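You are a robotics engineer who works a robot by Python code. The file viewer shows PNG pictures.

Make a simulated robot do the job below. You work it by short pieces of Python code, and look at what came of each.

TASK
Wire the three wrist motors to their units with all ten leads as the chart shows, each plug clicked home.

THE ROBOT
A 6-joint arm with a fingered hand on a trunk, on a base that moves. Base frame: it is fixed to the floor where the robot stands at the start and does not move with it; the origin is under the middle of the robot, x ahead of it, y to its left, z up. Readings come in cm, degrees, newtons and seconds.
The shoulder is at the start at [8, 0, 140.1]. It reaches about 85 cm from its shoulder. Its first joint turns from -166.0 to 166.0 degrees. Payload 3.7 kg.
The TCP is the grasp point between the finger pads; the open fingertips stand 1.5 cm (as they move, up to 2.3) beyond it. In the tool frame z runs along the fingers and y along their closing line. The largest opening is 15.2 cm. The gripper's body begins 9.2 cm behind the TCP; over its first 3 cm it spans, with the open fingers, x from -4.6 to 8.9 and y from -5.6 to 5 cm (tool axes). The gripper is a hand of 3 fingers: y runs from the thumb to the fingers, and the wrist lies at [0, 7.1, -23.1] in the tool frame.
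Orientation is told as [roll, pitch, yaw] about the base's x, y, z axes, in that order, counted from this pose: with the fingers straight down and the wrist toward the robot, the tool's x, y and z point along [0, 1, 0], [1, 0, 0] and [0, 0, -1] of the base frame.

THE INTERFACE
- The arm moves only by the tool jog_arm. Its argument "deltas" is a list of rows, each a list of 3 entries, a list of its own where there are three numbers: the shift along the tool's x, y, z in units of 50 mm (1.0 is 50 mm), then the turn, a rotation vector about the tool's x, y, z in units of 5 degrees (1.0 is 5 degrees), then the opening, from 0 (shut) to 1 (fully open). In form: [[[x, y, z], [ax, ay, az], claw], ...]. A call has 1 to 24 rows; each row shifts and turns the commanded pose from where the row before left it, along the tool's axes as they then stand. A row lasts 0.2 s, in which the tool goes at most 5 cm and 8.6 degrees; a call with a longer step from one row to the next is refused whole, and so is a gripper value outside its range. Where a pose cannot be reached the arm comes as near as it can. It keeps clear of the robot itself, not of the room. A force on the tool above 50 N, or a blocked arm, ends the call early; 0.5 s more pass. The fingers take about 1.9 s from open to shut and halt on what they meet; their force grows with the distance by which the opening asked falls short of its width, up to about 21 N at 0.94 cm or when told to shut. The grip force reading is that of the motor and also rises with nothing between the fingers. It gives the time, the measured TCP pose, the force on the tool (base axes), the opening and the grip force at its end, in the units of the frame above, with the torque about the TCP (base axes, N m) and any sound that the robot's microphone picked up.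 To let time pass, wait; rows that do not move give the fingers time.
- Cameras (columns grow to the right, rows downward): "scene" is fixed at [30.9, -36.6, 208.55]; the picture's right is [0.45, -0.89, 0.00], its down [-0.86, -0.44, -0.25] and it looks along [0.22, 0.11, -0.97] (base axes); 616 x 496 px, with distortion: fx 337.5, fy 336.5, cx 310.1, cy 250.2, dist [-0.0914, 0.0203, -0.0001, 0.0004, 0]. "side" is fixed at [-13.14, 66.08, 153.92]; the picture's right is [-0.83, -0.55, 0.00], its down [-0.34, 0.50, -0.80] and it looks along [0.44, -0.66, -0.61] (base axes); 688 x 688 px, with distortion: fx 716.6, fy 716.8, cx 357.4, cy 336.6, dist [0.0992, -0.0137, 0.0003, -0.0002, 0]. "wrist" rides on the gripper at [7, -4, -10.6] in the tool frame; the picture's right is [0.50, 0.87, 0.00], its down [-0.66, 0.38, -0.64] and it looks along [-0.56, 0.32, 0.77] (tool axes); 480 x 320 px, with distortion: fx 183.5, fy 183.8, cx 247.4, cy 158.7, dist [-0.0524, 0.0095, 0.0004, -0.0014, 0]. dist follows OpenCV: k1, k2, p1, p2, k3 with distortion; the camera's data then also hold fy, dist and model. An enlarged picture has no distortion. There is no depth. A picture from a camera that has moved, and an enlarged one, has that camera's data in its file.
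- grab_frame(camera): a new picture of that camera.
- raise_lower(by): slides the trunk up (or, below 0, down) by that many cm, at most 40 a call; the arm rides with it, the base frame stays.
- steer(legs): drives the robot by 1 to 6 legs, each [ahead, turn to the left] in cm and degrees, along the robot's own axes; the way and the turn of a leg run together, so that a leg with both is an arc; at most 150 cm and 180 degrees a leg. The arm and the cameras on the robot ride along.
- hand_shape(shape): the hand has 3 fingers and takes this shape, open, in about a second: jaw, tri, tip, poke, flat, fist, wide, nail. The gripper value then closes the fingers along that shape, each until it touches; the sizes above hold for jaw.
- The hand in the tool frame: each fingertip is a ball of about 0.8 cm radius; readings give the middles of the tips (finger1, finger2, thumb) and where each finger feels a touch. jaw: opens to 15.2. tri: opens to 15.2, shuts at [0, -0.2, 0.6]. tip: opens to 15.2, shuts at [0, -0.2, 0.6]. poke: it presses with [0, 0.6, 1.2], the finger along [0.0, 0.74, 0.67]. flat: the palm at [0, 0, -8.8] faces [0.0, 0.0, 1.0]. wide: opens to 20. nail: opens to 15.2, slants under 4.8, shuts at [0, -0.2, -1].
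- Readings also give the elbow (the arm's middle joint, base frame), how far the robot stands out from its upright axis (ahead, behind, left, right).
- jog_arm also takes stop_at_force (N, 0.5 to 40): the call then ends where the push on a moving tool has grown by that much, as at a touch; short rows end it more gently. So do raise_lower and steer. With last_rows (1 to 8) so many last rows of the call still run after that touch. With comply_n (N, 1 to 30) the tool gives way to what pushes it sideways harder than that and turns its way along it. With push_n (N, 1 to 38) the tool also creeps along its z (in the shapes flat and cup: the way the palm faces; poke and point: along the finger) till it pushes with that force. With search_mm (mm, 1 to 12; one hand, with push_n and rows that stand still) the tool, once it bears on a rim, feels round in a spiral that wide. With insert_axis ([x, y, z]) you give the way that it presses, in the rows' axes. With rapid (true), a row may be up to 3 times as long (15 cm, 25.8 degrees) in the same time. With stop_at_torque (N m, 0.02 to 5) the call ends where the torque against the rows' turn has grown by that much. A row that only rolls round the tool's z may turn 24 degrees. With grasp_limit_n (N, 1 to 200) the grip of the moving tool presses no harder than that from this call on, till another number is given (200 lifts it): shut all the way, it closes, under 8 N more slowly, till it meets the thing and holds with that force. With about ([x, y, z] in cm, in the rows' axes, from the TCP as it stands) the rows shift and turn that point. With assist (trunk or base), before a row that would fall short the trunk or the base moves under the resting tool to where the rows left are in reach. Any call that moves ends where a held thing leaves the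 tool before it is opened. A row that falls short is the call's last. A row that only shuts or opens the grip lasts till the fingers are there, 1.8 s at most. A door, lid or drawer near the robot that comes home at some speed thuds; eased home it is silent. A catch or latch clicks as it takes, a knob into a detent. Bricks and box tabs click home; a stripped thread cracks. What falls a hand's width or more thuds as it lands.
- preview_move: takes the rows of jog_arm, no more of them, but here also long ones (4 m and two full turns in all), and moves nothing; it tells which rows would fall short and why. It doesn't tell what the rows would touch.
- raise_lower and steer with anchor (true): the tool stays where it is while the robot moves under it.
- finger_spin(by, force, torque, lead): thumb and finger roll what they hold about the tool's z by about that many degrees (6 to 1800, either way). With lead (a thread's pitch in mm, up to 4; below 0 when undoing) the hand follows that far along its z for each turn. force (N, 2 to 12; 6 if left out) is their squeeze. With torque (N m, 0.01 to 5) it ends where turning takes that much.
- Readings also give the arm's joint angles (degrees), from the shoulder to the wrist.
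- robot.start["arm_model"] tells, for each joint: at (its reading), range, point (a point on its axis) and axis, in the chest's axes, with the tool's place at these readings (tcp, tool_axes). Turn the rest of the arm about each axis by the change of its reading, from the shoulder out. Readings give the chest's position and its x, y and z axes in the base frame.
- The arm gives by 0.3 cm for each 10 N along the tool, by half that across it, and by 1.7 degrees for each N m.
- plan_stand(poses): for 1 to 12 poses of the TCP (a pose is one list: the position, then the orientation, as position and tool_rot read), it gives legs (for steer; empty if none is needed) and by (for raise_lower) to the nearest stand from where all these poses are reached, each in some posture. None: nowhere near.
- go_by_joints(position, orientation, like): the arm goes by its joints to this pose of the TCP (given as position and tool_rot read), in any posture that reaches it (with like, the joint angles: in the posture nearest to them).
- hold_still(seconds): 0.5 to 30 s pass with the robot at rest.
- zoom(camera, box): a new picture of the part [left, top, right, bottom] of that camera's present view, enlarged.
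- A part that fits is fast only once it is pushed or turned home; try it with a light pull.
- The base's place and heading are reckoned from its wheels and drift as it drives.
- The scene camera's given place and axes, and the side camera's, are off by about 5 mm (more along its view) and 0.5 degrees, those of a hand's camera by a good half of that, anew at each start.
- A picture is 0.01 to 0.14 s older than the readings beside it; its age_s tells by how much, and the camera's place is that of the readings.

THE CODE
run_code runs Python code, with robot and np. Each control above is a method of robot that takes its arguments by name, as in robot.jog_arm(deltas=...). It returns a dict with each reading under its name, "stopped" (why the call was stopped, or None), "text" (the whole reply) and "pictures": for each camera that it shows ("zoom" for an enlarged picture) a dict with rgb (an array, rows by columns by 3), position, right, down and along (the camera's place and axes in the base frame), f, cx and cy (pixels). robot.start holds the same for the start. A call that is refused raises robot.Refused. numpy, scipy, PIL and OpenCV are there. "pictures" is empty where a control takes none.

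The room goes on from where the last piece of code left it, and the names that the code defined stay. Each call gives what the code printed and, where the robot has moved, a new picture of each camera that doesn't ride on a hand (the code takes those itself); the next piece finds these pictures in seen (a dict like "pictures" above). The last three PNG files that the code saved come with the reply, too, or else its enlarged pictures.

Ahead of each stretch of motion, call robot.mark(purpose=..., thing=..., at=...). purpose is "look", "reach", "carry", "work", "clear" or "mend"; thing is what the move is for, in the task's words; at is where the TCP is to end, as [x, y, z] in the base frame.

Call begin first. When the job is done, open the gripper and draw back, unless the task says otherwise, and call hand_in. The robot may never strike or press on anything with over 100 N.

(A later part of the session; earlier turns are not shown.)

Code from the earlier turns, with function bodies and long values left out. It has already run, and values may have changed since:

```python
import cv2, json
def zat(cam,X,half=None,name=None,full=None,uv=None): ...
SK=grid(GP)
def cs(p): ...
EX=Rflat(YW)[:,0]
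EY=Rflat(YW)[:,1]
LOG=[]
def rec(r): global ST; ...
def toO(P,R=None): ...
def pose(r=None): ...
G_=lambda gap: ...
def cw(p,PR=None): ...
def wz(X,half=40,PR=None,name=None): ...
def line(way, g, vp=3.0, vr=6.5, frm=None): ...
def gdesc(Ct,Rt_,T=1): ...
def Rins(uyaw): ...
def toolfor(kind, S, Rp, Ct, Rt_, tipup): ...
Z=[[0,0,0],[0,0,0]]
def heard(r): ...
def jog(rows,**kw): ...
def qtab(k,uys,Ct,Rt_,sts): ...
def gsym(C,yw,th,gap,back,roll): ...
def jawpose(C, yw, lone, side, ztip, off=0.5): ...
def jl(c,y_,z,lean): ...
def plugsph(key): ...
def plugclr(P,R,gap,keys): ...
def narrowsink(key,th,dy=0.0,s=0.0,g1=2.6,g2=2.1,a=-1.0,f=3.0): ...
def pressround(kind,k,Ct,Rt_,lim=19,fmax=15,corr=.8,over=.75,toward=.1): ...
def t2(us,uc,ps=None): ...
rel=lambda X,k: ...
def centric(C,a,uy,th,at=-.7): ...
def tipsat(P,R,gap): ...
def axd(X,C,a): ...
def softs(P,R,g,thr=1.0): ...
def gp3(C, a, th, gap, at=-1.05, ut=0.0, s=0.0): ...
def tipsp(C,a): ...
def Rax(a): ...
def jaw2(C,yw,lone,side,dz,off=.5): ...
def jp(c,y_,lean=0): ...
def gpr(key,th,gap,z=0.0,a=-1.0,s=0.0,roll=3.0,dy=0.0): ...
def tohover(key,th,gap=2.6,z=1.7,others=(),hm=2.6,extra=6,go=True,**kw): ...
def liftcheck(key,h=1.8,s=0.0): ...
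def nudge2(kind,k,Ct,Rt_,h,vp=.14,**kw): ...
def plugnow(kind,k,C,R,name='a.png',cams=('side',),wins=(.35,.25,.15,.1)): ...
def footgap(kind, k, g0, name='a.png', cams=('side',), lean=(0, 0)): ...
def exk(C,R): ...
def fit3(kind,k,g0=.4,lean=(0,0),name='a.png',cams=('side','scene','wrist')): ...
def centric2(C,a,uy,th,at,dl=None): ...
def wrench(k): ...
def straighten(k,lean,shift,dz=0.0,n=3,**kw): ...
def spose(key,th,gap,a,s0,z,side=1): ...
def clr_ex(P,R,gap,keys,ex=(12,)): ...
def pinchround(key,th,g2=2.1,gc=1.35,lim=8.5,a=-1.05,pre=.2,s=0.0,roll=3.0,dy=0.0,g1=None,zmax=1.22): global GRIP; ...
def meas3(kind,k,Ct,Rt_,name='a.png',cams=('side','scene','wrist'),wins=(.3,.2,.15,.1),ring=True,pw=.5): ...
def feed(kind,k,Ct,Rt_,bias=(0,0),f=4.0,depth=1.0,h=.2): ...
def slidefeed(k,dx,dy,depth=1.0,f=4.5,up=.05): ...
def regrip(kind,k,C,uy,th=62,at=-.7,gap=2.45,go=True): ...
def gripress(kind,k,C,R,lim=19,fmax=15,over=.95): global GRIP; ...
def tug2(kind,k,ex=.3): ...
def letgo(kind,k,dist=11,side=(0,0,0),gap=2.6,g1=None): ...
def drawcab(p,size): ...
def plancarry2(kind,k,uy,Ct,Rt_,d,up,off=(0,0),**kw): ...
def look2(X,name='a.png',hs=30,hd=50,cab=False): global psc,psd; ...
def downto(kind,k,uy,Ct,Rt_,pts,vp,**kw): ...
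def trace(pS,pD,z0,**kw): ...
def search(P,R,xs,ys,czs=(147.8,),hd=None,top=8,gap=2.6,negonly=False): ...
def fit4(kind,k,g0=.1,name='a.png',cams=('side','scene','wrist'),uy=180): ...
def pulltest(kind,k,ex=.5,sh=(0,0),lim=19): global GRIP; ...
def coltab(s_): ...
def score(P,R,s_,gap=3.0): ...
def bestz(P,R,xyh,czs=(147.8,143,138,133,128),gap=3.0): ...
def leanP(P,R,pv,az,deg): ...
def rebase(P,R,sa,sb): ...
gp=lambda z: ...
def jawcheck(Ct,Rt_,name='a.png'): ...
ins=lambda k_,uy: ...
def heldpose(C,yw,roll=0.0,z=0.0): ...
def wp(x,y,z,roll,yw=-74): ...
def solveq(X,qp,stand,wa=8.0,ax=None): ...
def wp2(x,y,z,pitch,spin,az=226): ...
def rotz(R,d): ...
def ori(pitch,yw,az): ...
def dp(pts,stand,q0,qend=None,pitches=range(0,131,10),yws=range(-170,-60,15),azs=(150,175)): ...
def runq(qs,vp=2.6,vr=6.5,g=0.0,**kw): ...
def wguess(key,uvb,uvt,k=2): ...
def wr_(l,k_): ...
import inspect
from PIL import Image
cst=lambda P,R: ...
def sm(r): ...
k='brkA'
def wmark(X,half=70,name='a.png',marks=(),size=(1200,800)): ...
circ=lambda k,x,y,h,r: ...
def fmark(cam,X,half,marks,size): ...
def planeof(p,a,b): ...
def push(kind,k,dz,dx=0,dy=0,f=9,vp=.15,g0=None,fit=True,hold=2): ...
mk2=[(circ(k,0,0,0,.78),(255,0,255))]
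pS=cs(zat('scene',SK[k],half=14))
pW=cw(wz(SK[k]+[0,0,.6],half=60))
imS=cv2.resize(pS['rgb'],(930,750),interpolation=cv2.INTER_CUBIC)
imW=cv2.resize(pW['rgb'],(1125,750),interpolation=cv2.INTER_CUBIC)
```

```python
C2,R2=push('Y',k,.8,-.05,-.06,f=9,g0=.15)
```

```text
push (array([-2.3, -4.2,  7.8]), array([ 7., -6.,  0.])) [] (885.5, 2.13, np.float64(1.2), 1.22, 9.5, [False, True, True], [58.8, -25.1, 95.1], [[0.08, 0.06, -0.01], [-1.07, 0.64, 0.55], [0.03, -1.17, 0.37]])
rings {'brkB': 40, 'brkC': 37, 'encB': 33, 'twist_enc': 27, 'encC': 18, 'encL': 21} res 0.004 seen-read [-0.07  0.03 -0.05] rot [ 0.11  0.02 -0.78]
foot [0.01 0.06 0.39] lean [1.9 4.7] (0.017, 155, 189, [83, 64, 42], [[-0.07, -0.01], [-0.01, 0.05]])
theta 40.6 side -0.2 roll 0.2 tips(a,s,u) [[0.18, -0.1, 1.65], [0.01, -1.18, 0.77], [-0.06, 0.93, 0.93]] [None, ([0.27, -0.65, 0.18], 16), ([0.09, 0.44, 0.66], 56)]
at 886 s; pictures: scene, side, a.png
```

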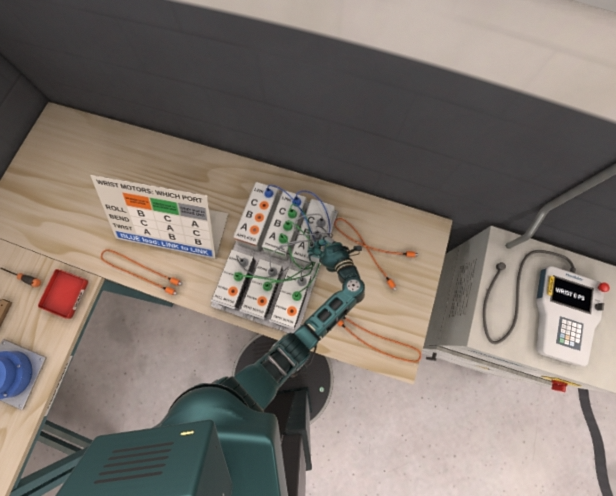

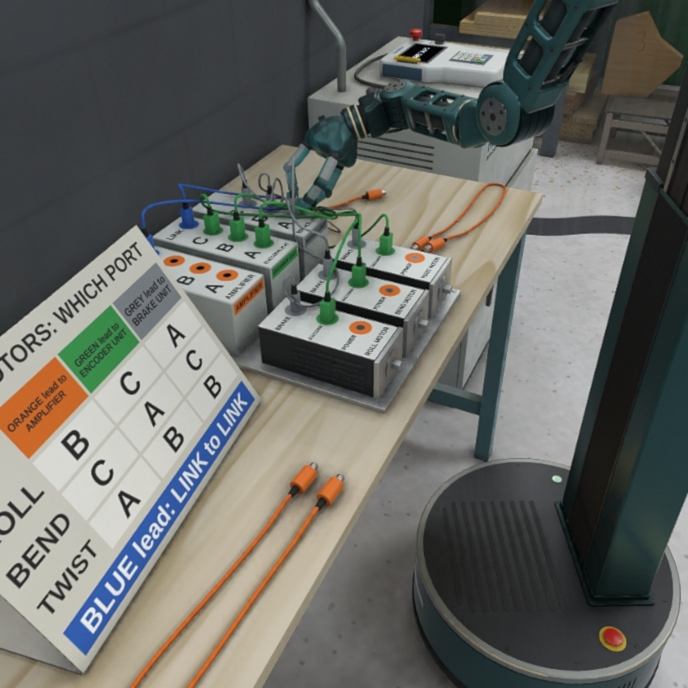

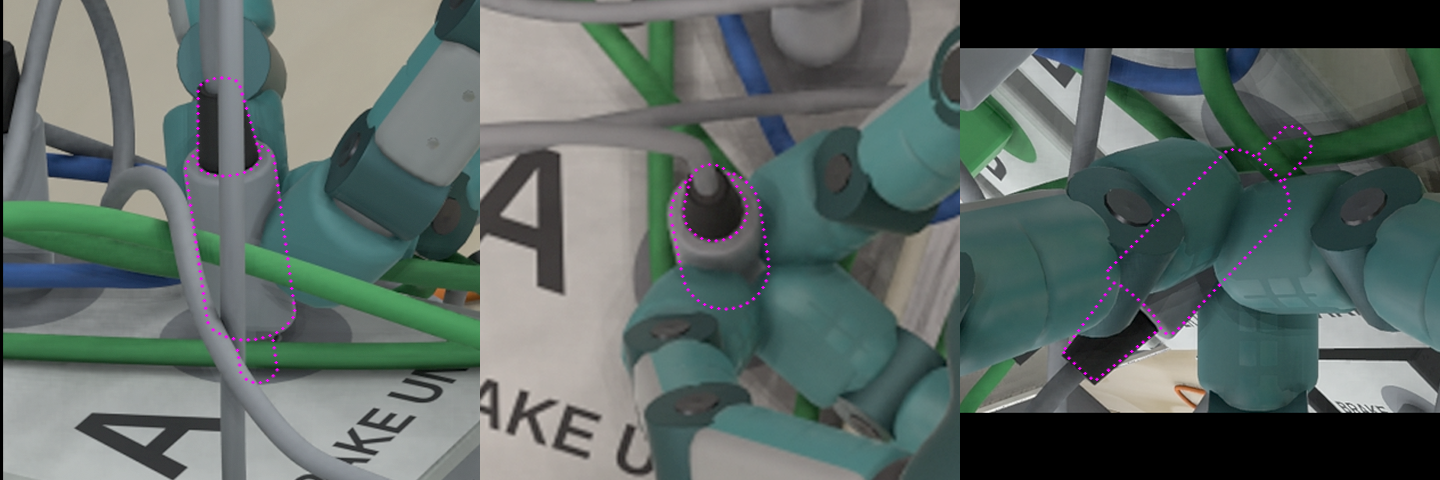

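```python
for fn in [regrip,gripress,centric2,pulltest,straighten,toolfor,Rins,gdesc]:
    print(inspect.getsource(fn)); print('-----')
for r in LOG:
    if 655<r['time']<712: print(sm(r)[:7],r.get('mean force') or r['force'],heard(r))
```

```text
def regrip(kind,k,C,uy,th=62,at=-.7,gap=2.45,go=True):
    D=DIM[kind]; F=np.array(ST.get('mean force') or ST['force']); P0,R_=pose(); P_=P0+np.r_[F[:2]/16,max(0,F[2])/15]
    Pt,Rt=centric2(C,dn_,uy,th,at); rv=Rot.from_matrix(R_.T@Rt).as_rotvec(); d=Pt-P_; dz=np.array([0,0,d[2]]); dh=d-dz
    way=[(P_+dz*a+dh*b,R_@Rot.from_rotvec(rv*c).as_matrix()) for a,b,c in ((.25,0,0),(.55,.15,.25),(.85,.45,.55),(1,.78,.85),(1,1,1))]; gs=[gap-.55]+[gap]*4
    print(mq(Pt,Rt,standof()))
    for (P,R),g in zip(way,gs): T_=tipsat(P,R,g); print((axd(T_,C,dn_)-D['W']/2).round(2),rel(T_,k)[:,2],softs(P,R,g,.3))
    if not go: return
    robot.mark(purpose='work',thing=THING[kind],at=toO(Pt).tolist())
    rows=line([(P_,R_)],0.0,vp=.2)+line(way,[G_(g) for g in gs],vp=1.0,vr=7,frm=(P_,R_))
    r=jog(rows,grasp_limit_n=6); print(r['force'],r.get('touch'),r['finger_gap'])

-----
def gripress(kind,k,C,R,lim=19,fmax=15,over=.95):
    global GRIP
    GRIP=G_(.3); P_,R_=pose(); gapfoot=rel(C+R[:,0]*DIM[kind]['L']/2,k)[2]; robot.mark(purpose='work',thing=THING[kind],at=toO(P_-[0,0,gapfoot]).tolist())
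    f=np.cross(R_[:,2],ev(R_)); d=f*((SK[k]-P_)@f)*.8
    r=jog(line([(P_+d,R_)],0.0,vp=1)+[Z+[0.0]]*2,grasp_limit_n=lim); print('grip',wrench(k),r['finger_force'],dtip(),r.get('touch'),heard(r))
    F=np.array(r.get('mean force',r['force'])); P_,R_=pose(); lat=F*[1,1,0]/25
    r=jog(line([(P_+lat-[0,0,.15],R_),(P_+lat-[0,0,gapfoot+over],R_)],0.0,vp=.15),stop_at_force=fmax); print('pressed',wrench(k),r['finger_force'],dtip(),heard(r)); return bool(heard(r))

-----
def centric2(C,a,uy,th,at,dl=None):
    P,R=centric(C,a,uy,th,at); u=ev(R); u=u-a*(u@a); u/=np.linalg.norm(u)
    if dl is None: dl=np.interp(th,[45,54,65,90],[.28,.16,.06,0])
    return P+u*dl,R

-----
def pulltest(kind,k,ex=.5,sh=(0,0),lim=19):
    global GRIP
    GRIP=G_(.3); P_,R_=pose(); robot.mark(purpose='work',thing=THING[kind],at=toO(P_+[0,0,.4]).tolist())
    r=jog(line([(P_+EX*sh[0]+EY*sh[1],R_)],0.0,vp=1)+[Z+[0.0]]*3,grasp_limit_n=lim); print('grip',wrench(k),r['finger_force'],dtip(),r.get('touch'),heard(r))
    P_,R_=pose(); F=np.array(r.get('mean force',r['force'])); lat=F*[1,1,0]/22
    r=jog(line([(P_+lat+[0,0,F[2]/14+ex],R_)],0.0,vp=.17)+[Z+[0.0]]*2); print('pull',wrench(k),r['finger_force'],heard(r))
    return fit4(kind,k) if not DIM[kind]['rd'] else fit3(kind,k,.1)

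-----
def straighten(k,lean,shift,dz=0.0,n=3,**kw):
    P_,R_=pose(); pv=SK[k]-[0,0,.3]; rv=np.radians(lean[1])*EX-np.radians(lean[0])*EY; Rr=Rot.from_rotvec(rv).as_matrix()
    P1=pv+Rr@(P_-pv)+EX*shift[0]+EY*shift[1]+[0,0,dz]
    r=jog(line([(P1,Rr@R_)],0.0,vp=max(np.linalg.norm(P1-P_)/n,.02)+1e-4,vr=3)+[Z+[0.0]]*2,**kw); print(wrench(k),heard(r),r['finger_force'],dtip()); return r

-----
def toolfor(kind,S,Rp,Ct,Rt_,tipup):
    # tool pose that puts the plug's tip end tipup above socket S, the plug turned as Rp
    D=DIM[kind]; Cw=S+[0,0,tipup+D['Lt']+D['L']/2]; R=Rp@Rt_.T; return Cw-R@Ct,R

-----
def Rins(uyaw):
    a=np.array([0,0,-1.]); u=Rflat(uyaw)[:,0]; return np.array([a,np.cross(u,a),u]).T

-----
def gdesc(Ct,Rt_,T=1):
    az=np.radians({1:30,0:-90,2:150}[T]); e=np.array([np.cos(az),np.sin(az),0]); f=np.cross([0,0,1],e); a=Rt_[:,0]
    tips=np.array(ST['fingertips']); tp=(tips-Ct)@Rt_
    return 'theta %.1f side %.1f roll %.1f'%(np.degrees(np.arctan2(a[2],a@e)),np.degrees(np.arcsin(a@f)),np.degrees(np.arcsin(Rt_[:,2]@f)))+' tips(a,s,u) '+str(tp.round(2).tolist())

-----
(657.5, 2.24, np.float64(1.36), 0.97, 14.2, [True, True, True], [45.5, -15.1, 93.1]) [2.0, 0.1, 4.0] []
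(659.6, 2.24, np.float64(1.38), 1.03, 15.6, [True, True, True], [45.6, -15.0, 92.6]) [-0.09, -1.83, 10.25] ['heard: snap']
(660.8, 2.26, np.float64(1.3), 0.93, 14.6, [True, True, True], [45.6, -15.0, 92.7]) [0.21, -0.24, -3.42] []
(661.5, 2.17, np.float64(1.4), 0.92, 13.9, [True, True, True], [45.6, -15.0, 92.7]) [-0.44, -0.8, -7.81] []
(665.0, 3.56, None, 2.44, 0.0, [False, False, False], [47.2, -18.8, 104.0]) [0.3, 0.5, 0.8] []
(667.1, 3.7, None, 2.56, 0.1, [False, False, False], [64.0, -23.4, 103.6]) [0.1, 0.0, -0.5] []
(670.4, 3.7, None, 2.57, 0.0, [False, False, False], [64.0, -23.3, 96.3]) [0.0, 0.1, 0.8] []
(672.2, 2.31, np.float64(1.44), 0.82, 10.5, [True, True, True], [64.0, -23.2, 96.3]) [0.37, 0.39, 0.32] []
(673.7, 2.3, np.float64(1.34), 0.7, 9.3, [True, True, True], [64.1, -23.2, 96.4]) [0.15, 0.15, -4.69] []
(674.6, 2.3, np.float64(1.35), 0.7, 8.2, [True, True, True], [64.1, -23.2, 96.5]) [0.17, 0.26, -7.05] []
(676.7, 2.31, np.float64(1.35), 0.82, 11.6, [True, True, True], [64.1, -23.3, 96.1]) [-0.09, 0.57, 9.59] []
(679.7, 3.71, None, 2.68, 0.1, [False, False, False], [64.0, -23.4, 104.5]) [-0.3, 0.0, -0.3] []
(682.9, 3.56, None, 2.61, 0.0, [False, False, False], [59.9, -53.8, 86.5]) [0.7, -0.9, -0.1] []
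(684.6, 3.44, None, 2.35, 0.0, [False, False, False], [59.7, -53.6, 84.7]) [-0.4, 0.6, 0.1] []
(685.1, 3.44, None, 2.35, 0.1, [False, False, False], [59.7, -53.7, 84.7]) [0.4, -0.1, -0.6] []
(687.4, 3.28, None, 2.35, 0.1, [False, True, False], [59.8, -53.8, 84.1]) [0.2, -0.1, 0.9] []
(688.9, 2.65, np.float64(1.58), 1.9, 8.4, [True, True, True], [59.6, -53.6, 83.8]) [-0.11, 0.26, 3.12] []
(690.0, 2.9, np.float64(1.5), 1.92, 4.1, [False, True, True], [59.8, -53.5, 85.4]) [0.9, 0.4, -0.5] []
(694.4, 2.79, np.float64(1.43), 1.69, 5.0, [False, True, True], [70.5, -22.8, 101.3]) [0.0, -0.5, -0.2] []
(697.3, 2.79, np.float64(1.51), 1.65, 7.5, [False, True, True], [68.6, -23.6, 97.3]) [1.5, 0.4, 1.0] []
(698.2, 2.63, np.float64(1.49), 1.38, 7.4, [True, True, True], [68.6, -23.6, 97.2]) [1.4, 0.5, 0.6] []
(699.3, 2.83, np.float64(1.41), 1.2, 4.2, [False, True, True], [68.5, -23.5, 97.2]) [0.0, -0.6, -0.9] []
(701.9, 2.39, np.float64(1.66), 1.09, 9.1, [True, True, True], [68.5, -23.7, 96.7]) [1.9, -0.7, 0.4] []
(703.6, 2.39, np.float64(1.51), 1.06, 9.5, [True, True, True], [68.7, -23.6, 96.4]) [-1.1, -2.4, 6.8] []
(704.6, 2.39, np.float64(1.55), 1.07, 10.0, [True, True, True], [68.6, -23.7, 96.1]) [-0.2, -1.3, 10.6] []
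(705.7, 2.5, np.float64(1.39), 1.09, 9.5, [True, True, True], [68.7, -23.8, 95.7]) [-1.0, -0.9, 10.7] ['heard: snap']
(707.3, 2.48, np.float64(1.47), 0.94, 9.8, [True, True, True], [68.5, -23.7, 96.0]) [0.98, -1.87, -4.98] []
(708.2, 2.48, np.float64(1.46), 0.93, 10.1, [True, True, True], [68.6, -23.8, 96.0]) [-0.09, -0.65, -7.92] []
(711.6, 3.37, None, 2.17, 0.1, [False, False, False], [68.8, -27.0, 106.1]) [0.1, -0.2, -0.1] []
at 886 s; pictures: none, as the robot has not moved
```

```python
for r in LOG:
    if 590<r['time']<660: print(sm(r)[:7],r.get('mean force') or r['force'],heard(r))
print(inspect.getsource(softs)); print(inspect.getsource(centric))
Cs=SK[k]+[0,0,.39+1.6]
for uy_,th in [(250,62),(250,75),(250,88),(235,75),(265,75),(235,88),(215,88)]:
    print('---',uy_,th); regrip('Y',k,Cs,uy_,th=th,at=-.9,go=False)
```

```text
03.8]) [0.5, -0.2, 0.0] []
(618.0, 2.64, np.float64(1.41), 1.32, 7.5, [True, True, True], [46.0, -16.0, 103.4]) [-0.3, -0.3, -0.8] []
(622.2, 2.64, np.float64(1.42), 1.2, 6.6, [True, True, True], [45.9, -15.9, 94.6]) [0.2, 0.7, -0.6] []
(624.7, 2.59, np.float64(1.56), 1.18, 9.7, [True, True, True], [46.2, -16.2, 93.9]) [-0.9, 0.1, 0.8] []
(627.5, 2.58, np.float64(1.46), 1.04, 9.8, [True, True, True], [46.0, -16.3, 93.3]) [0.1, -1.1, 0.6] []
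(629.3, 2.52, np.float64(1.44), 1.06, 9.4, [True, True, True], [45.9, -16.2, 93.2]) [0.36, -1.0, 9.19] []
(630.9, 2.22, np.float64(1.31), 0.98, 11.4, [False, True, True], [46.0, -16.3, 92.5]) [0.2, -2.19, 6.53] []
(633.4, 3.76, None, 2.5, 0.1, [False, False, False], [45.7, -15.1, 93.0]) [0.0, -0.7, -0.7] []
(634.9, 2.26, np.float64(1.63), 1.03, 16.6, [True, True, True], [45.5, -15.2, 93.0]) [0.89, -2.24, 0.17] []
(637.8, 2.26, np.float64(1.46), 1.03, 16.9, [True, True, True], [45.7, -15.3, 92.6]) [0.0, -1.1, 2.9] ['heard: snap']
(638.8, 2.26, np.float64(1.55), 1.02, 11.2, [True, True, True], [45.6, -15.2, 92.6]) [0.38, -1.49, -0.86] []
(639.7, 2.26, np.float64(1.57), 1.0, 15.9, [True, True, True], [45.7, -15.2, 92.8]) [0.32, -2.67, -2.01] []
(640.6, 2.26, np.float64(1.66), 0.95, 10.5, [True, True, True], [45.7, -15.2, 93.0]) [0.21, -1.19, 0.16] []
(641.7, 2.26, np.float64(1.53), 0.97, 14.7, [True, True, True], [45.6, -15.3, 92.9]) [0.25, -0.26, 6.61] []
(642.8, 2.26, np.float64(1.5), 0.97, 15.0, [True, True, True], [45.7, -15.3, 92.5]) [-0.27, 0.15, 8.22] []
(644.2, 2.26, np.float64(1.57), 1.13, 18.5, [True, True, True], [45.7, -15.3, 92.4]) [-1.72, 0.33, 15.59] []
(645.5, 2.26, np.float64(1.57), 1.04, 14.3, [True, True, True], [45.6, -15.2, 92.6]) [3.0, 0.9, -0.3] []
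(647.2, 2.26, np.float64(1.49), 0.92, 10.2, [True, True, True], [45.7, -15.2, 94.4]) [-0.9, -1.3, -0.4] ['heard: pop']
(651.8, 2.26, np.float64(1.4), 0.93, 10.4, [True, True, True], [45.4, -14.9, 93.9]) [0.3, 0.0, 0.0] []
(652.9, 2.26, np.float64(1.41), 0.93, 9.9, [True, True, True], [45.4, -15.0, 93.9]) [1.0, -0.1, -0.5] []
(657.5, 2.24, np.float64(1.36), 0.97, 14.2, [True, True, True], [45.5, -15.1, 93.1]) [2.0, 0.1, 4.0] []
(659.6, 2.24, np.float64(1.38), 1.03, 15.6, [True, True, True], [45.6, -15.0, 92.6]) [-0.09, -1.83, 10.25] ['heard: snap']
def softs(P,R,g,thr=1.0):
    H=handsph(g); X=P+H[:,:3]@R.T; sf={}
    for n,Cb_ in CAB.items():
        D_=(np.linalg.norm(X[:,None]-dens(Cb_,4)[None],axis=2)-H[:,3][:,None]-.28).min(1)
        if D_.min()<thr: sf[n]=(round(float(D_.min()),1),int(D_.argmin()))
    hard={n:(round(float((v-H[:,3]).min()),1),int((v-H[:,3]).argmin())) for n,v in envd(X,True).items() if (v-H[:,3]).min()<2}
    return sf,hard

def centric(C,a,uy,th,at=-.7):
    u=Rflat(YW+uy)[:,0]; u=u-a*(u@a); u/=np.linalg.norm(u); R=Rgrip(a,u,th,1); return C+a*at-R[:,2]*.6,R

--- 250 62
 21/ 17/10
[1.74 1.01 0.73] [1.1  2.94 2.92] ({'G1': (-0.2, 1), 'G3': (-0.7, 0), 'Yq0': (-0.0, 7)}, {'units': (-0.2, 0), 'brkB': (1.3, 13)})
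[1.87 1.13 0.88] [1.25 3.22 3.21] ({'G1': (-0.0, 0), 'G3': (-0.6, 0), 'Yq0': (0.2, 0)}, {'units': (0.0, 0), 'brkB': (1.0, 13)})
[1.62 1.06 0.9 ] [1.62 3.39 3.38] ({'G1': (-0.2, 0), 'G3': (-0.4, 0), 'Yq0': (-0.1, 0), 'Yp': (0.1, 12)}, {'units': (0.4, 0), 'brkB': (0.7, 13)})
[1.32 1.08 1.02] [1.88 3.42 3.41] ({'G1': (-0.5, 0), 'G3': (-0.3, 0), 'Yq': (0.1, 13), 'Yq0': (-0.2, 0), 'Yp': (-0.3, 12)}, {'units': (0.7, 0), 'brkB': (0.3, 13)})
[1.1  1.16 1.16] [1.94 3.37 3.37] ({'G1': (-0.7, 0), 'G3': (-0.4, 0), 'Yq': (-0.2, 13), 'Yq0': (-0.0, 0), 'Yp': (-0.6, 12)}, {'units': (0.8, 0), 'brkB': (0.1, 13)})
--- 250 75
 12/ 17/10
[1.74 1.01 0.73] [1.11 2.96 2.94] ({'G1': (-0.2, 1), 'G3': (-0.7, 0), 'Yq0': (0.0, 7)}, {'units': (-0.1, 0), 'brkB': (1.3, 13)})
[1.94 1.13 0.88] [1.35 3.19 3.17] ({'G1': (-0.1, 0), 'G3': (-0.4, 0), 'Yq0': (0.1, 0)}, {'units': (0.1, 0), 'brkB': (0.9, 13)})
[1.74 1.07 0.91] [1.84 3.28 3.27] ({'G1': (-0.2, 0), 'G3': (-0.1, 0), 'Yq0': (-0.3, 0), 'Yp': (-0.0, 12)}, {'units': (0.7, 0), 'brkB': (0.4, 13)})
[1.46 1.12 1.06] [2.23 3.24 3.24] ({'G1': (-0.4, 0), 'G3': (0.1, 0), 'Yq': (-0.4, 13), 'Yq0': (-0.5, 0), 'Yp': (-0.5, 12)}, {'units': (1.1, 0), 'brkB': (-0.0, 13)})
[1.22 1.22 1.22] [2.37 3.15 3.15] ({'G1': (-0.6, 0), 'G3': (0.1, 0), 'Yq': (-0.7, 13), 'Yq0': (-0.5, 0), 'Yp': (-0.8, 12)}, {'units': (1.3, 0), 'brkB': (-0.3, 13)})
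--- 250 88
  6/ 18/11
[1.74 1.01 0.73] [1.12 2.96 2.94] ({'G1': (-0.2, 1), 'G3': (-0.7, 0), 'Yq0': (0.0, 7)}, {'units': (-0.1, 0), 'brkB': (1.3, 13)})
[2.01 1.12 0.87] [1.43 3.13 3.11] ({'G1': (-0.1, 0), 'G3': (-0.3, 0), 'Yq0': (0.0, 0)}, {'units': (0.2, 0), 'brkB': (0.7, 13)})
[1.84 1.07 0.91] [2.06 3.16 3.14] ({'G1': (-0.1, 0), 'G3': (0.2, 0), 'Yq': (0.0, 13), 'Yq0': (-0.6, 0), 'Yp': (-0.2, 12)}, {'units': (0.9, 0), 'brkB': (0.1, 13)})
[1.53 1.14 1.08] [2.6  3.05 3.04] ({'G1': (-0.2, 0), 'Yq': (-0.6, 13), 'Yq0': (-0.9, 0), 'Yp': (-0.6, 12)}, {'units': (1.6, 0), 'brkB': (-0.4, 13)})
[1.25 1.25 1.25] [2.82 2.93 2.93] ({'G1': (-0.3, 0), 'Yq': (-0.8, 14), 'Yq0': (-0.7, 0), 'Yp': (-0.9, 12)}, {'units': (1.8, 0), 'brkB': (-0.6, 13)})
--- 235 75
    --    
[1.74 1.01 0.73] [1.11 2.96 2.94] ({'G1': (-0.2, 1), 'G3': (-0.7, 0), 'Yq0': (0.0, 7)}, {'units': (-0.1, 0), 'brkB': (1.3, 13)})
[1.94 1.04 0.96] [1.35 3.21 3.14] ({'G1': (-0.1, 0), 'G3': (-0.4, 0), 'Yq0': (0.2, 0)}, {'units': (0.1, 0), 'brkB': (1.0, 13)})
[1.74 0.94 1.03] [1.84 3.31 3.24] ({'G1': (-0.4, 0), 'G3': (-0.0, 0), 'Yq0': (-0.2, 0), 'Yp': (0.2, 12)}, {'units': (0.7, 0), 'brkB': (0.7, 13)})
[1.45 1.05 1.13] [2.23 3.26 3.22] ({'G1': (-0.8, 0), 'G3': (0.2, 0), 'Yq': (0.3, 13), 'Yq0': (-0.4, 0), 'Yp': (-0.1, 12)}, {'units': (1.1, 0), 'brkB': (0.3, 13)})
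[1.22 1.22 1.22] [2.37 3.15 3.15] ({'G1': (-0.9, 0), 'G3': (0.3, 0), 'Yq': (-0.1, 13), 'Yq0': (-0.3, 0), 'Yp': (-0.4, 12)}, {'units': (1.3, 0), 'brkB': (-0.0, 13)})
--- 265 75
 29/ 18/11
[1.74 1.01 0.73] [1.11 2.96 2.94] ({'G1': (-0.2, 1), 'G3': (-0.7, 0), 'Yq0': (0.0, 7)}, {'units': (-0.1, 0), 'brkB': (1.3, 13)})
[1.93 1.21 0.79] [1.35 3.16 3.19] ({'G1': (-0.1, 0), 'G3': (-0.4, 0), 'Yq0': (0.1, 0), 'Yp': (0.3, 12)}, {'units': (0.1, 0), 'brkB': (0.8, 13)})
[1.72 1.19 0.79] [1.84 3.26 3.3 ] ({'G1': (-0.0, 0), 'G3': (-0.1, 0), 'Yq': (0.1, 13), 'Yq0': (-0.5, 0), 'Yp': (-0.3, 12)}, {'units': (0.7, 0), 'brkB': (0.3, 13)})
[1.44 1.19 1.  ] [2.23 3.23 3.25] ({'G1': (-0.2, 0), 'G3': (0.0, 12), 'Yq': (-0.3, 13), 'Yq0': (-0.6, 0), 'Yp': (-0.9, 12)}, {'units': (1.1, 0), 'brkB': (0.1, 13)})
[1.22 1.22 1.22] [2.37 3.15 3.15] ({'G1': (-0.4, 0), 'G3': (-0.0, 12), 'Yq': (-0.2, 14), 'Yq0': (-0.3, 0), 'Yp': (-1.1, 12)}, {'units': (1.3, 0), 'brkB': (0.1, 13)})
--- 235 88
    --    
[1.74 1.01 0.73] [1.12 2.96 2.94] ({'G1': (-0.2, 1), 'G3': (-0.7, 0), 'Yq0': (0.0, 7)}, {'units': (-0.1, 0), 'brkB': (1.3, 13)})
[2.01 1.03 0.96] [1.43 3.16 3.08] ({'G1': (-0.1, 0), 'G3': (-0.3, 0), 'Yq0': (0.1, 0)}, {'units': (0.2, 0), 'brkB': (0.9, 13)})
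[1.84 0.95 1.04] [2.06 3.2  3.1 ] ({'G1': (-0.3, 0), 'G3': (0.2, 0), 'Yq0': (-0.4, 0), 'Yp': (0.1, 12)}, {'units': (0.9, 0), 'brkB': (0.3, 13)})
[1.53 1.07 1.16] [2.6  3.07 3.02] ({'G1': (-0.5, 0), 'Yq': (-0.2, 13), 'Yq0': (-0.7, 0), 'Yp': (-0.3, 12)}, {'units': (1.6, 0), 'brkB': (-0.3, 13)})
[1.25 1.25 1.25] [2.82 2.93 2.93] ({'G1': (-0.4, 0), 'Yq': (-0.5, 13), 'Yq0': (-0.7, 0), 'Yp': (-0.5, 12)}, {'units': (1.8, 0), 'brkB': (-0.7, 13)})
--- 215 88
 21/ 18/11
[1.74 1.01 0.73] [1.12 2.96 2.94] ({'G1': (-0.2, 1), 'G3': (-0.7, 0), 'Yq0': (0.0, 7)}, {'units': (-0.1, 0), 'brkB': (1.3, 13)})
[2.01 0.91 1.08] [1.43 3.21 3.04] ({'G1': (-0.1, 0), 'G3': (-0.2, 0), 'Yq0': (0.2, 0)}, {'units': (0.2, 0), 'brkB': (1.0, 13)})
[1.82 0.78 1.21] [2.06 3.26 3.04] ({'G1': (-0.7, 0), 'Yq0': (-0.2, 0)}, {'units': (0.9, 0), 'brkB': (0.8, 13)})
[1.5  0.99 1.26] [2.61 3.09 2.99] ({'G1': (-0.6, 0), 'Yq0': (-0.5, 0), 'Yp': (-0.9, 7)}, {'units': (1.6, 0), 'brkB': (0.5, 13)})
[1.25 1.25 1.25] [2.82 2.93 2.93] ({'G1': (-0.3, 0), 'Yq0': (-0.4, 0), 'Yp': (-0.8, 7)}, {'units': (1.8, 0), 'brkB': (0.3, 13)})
at 886 s; pictures: none, as the robot has not moved
```

```python
regrip('Y',k,Cs,250,th=63,at=-.85,gap=2.25)
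C2,R2=fit3('Y',k,.4,(0,0))
```

```text
20/ 17/10
[1.67 0.95 0.67] [1.16 2.9  2.88] ({'G1': (-0.2, 1), 'G3': (-0.7, 0), 'Yq0': (-0.1, 7)}, {'units': (-0.1, 0), 'brkB': (1.4, 13)})
[1.8  1.06 0.81] [1.3  3.16 3.14] ({'G1': (-0.0, 1), 'G3': (-0.5, 0), 'Yq0': (0.2, 0)}, {'units': (0.1, 0), 'brkB': (1.0, 13)})
[1.55 0.97 0.81] [1.66 3.31 3.3 ] ({'G1': (-0.2, 0), 'G3': (-0.4, 0), 'Yq0': (-0.1, 0), 'Yp': (0.1, 12)}, {'units': (0.4, 0), 'brkB': (0.7, 13)})
[1.25 0.99 0.93] [1.9  3.33 3.33] ({'G1': (-0.5, 0), 'G3': (-0.3, 0), 'Yq': (0.1, 13), 'Yq0': (-0.1, 0), 'Yp': (-0.3, 12)}, {'units': (0.7, 0), 'brkB': (0.3, 13)})
[1.02 1.07 1.07] [1.97 3.28 3.28] ({'G1': (-0.7, 0), 'G3': (-0.4, 0), 'Yq': (-0.2, 13), 'Yq0': (-0.0, 0), 'Yp': (-0.6, 12)}, {'units': (0.8, 0), 'brkB': (0.1, 13)})
[-0.1, -0.4, 2.2] None 2.3
rings {'brkB': 29, 'brkC': 59, 'encA': 24, 'encC': 49, 'encL': 30, 'twist_enc': 12} res 0.006 seen-read [ 0.08 -0.07  0.01] rot [ 0.14  0.12 -0.63]
foot [0.01 0.04 0.47] lean [0.7 2.9] (0.018, 193, 230, [81, 45, 104], [[-0.01, -0.01], [-0.01, 0.02]])
theta 60.2 side -0.4 roll 0.3 tips(a,s,u) [[0.96, 0.15, 2.06], [-0.79, -1.68, -0.79], [-0.65, 1.68, -0.83]] []
at 888 s; pictures: scene, side, a.png
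```

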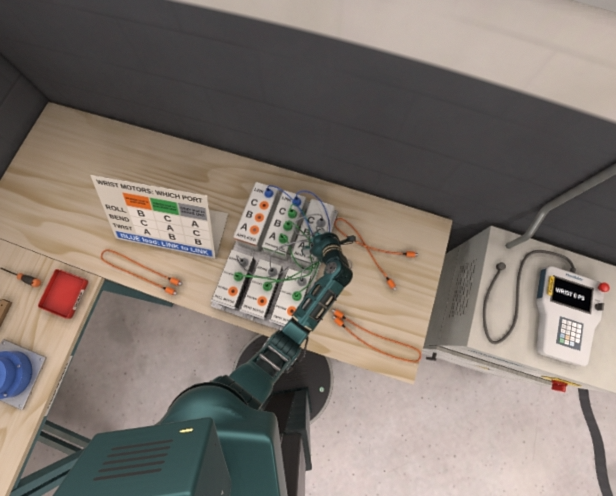

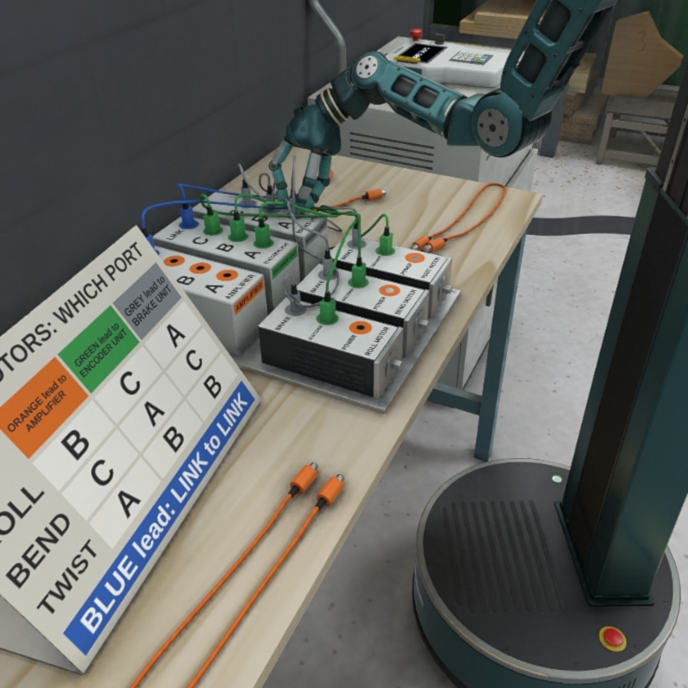

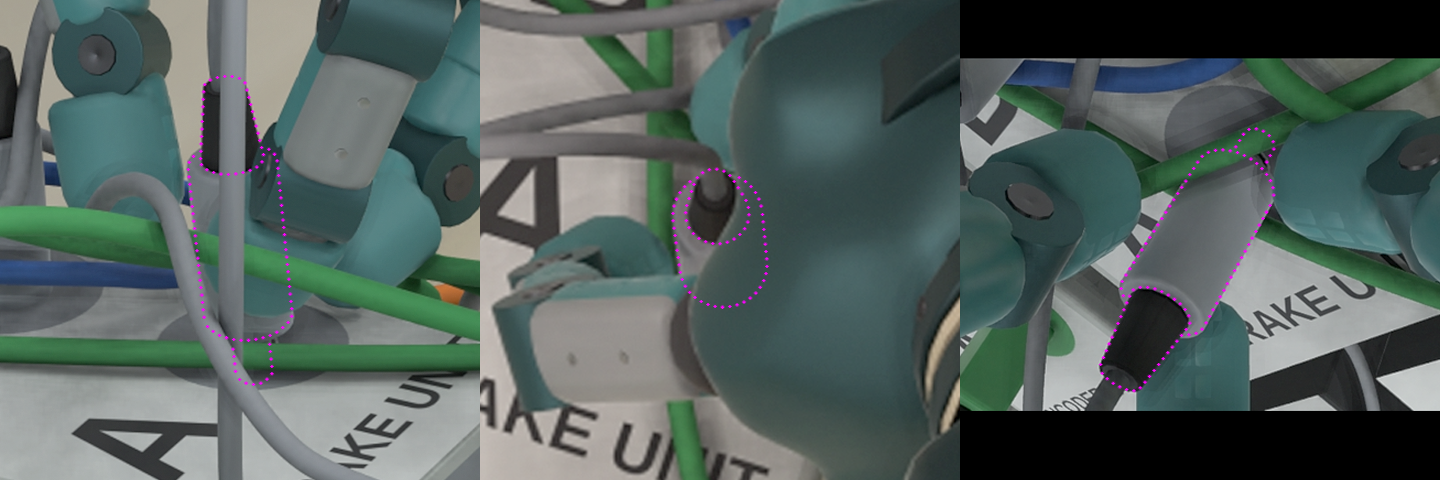

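```python
mk3=[(circ(k,0,0,0,.78),(255,0,255)),(circ(k,0.01,.04,.47,.78),(255,255,0))]
Image.fromarray(fmark('wrist',SK[k]+[0,0,.6],36,mk3,700)).save('b.png')
pW=cw(wz(SK[k]+[0,0,.6],half=36)); print(pW['position'])
```

```text
[ 64.82 -33.53 103.93]
at 888 s; pictures: b.png
```

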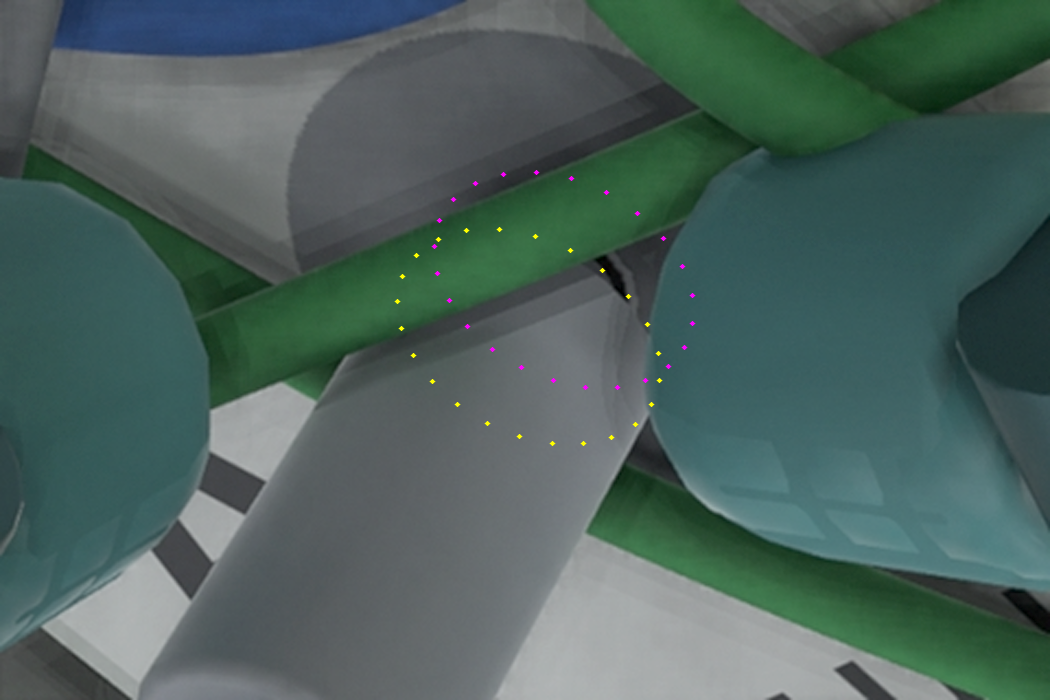

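```python
GRIP=G_(.3); P_,R_=pose(); robot.mark(purpose='work',thing='grey lead (brake unit port A)',at=toO(P_-[0,0,.2]).tolist())
r=jog(line([(P_+[0,0,.35]+EY*.03,R_)],G_(2.0),vp=1)+[Z+[0.0]]*3,grasp_limit_n=19); print('grip',wrench(k),sm(r),heard(r))
C2,R2=fit3('Y',k,.45,(0,1))
```

```text
grip (array([-0.3, -1.6,  0. ]), array([-5.,  5.,  1.])) (889.1, 2.29, np.float64(1.64), 1.49, 13.4, [True, True, True], [59.2, -23.8, 96.2], [[1.33, 0.76, 0.45], [-1.16, 0.7, 0.44], [-0.01, -1.28, 0.59]]) []
rings {'brkB': 31, 'brkC': 59, 'encB': 12, 'encA': 14, 'encC': 45, 'encL': 29, 'twist_enc': 24} res 0.006 seen-read [-0.12 -0.12  0.07] rot [ 0.19  0.16 -0.56]
foot [-0.01 -0.01  0.48] lean [ 0.1 -0.4] (0.014, 141, 174, [76, 30, 68], [[0.04, -0.0], [-0.02, 0.03]])
theta 63.5 side 0.2 roll -0.1 tips(a,s,u) [[0.01, 0.07, 1.38], [-0.97, -1.12, -0.58], [-0.84, 1.17, -0.64]] [([0.3, -0.08, 0.77], 84), ([-0.94, -0.8, -0.36], -24), ([-0.9, 0.84, -0.38], -24)]
at 889 s; pictures: scene, side, a.png
```

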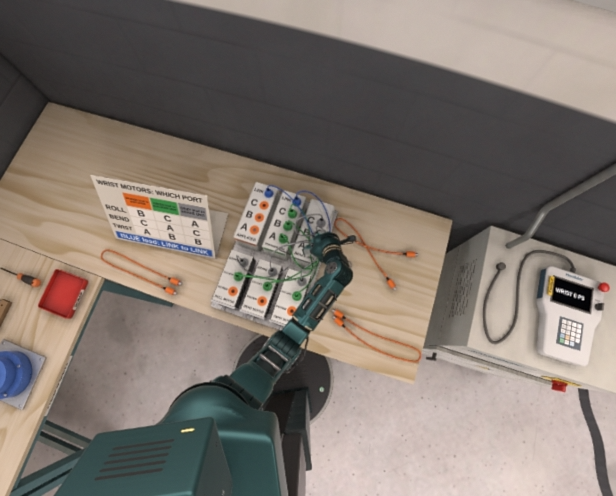

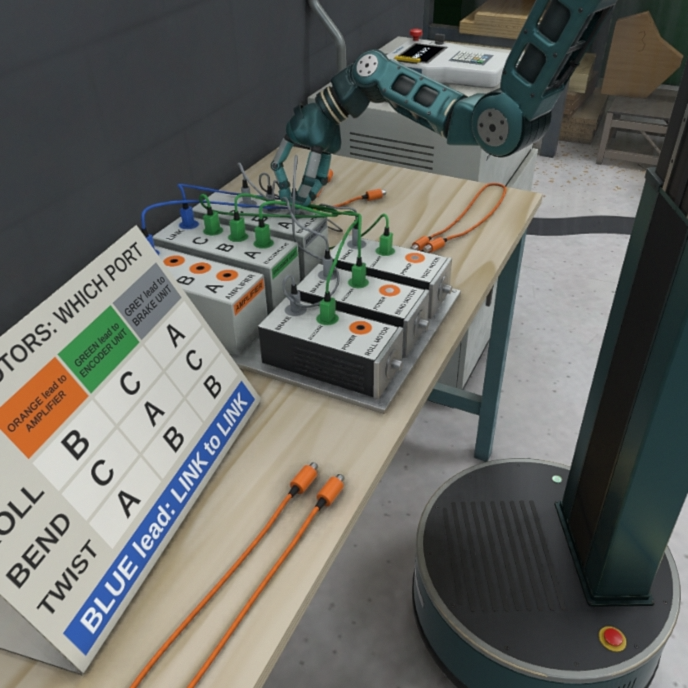

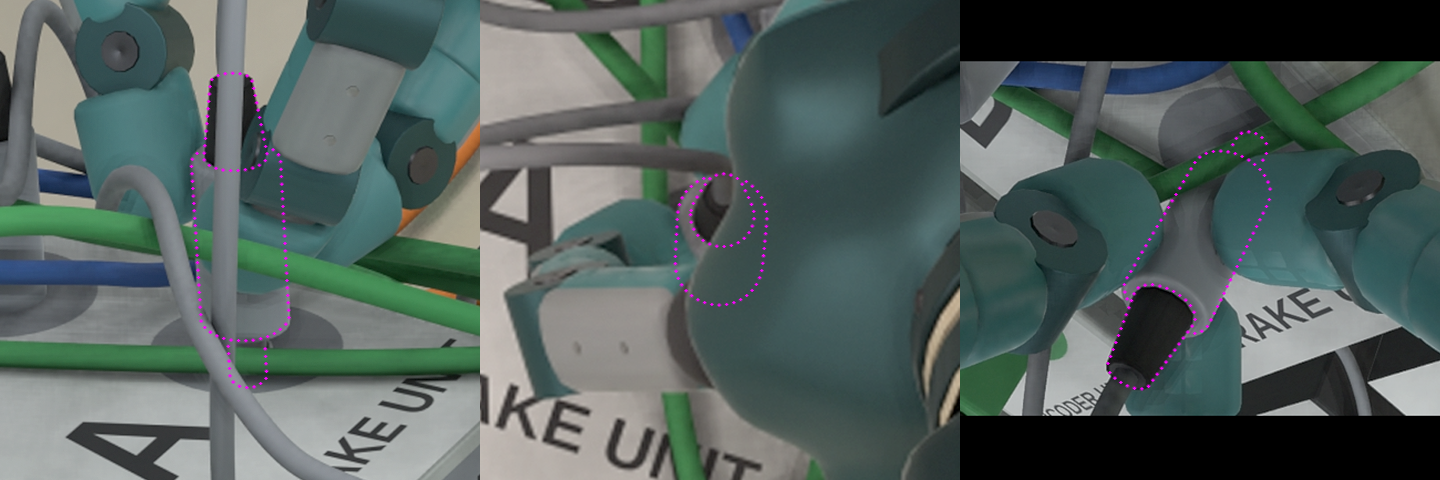

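```python
C2,R2=push('Y',k,1.25,0,-.02,f=16,g0=.1)
```

```text
push (array([-2.9, -3.4, 10.8]), array([-11.,   4.,  -0.])) ['heard: snap'] (891.7, 2.42, np.float64(1.38), 1.55, 18.9, [True, True, True], [59.2, -24.1, 95.6], [[1.22, 0.7, 0.37], [-1.23, 0.68, 0.44], [0.04, -1.38, 0.38]])
rings {'brkB': 22, 'brkC': 59, 'encA': 17, 'encC': 50, 'encL': 24, 'twist_enc': 22} res 0.006 seen-read [ 0.01  0.12 -0.02] rot [ 0.08  0.06 -0.72]
foot [-0.   -0.03  0.1 ] lean [ 0.4 -4.3] (0.023, 116, 157, [61, 28, 68], [[-0.01, 0.02], [0.01, -0.01]])
theta 66.9 side 2.0 roll -0.8 tips(a,s,u) [[-0.0, 0.05, 1.3], [-0.73, -1.15, -0.71], [-0.84, 1.26, -0.58]] [([0.55, -0.08, 0.66], 83), ([-0.72, -0.7, -0.31], -24), ([-0.7, 0.67, -0.46], -34)]
at 892 s; pictures: scene, side, a.png
```

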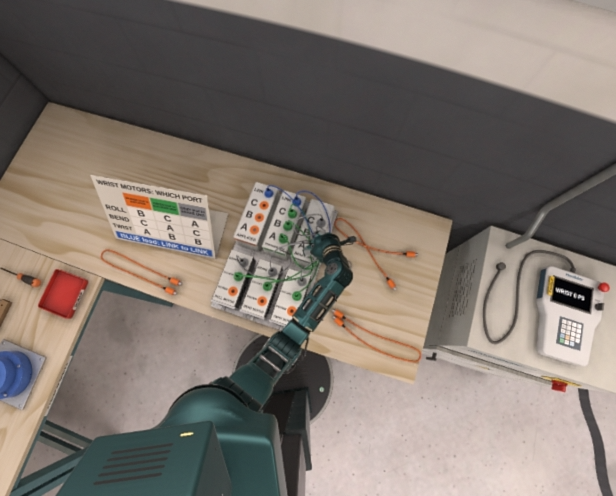

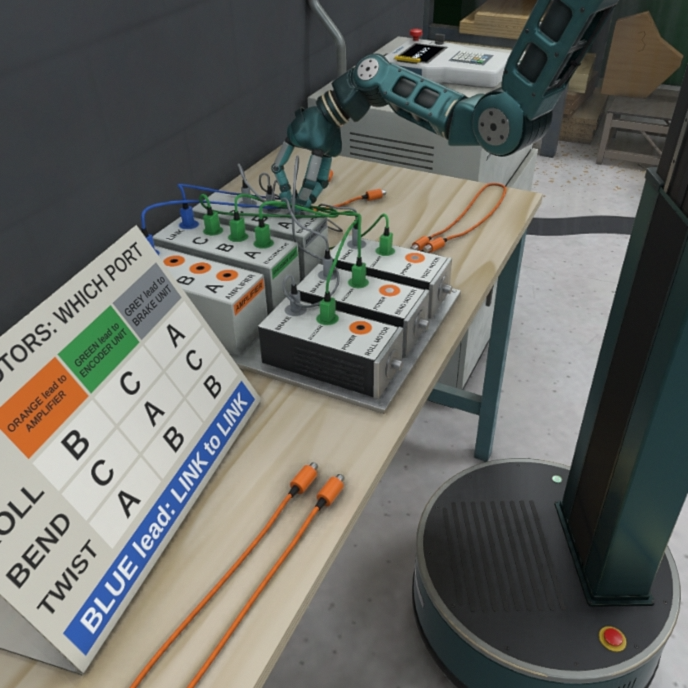

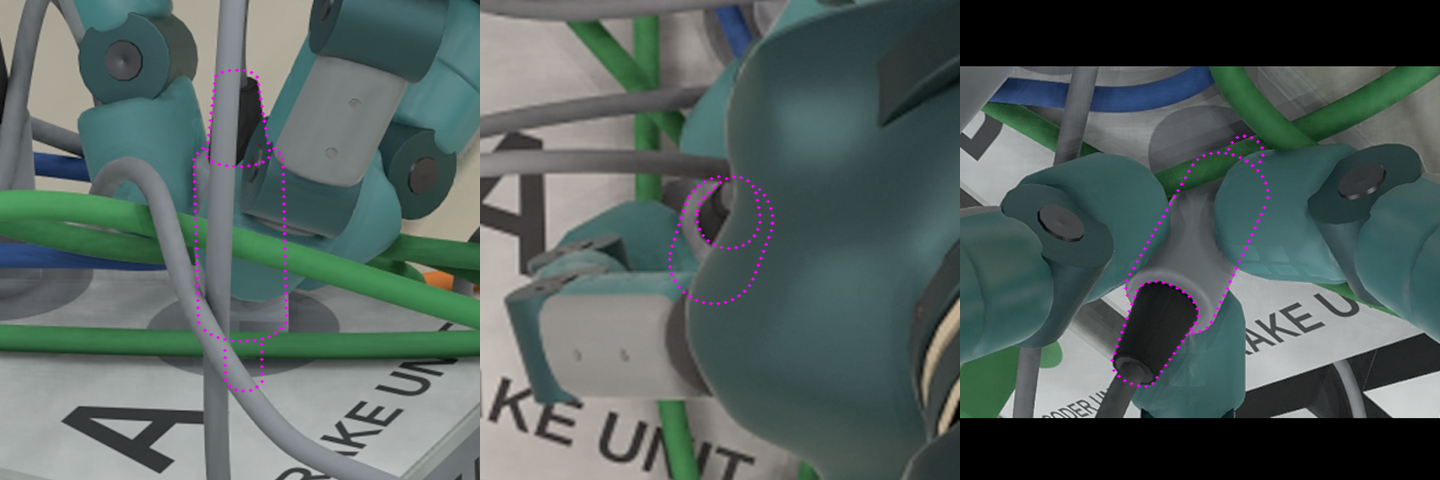

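```python
Fz,gp,C2,R2=tug2('Y',k,.3); print(Fz,gp,sm(ST))
```

```text
tug [2.78, -2.62, -1.4] []
rings {'brkB': 33, 'brkC': 59, 'encB': 11, 'encA': 14, 'encC': 49, 'encL': 27, 'twist_enc': 24} res 0.006 seen-read [ 0.21 -0.    0.06] rot [ 0.17  0.06 -0.71]
foot [-0.01 -0.02  0.09] lean [-1.9 -3.2] (0.019, 109, 140, [47, 27, 66], [[0.02, 0.02], [-0.01, 0.01]])
theta 67.1 side -0.9 roll 0.4 tips(a,s,u) [[0.03, 0.09, 1.22], [-0.88, -1.18, -0.68], [-0.92, 1.26, -0.62]] [([0.23, -0.12, 0.66], 79), ([-0.88, -0.76, -0.28], -20), ([-0.78, 0.68, -0.39], -30)]
-1.4 0.09 (893.2, 2.44, np.float64(1.45), 1.55, 18.8, [True, True, True], [58.9, -24.0, 95.7], [[1.24, 0.66, 0.56], [-1.22, 0.71, 0.48], [0.04, -1.38, 0.38]])
at 893 s; pictures: scene, side, a.png
```

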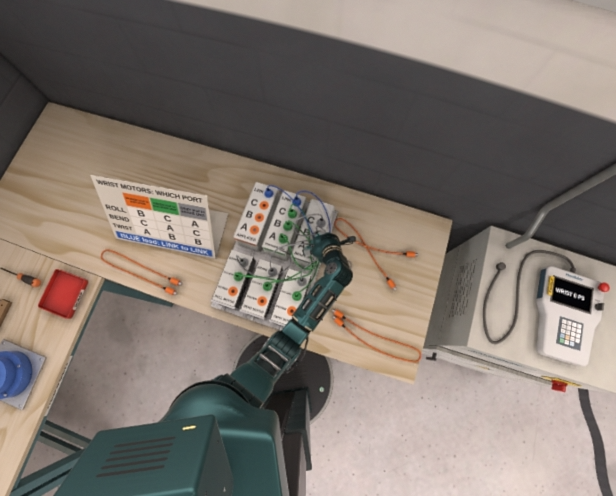

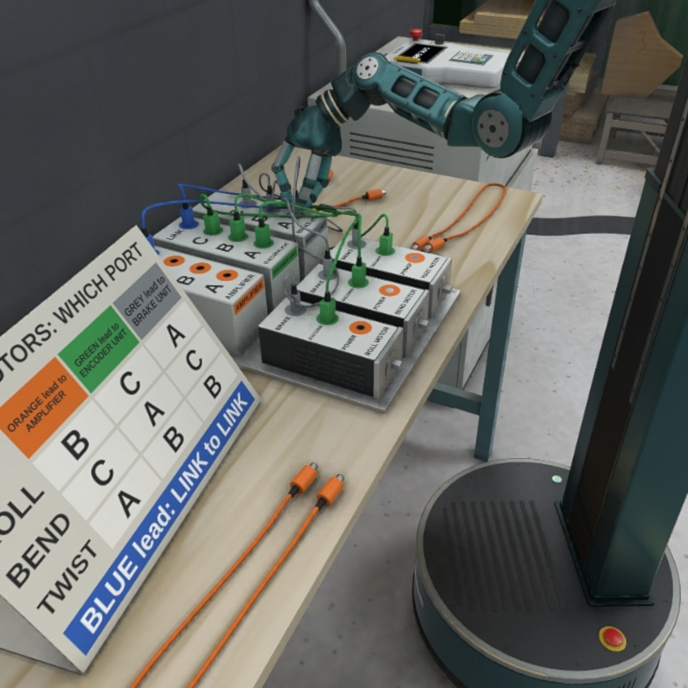

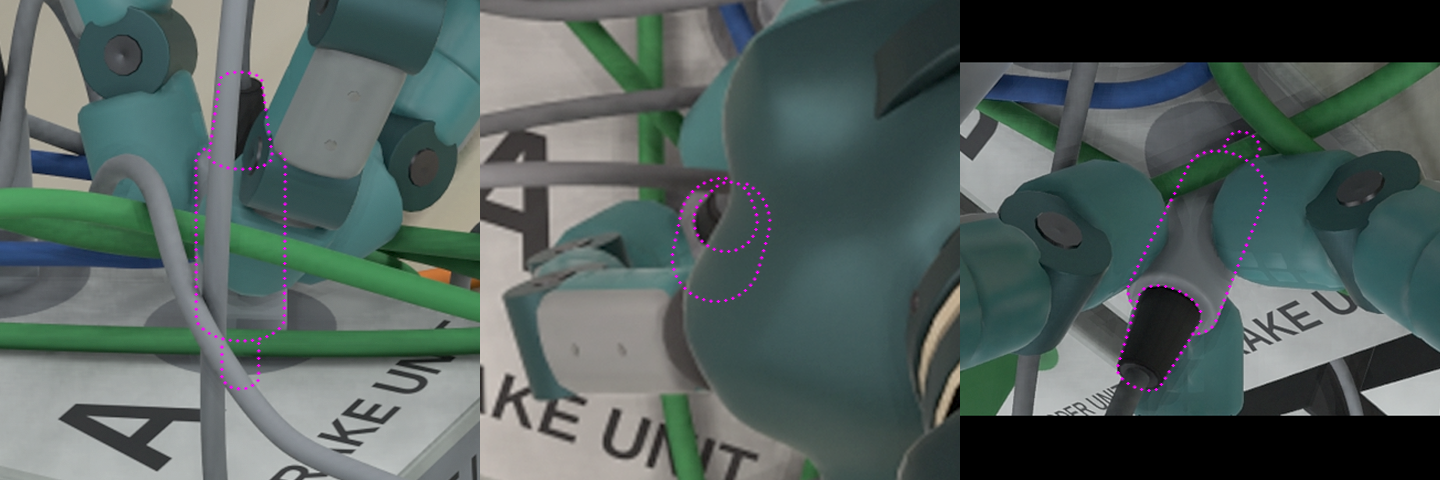

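```python
P_,R_=pose(); r=jog(line([(P_+[.1,-.08,.3],R_)],0.0,vp=.17)+[Z+[0.0]]*2); print(r.get('mean force'),heard(r),sm(r))
C2,R2=fit3('Y',k,.1,(0,0))
```

```text
[-0.63, -2.32, -2.17] [] (894.5, 2.44, np.float64(1.5), 1.55, 19.2, [True, True, True], [59.1, -24.1, 96.5], [[1.24, 0.66, 0.56], [-1.22, 0.71, 0.48], [0.04, -1.38, 0.38]])
rings {'brkB': 24, 'brkC': 60, 'encB': 14, 'encA': 12, 'encC': 42, 'encL': 28, 'twist_enc': 24} res 0.006 seen-read [-0.18 -0.06 -0.06] rot [ 0.21 -0.04 -0.64]
foot [-0.05  0.05  0.43] lean [-4.2  3.9] (0.031, 112, 159, [51, 32, 76], [[-0.07, -0.03], [0.01, -0.07]])
theta 60.9 side -5.4 roll 3.0 tips(a,s,u) [[-0.18, 0.45, 1.49], [-1.39, -0.8, -0.25], [-1.22, 1.63, -0.29]] [([-0.1, 0.2, 0.96], 78), ([-1.37, -0.35, 0.14], 22), ([-1.09, 1.12, -0.0], 0)]
at 894 s; pictures: scene, side, a.png
```

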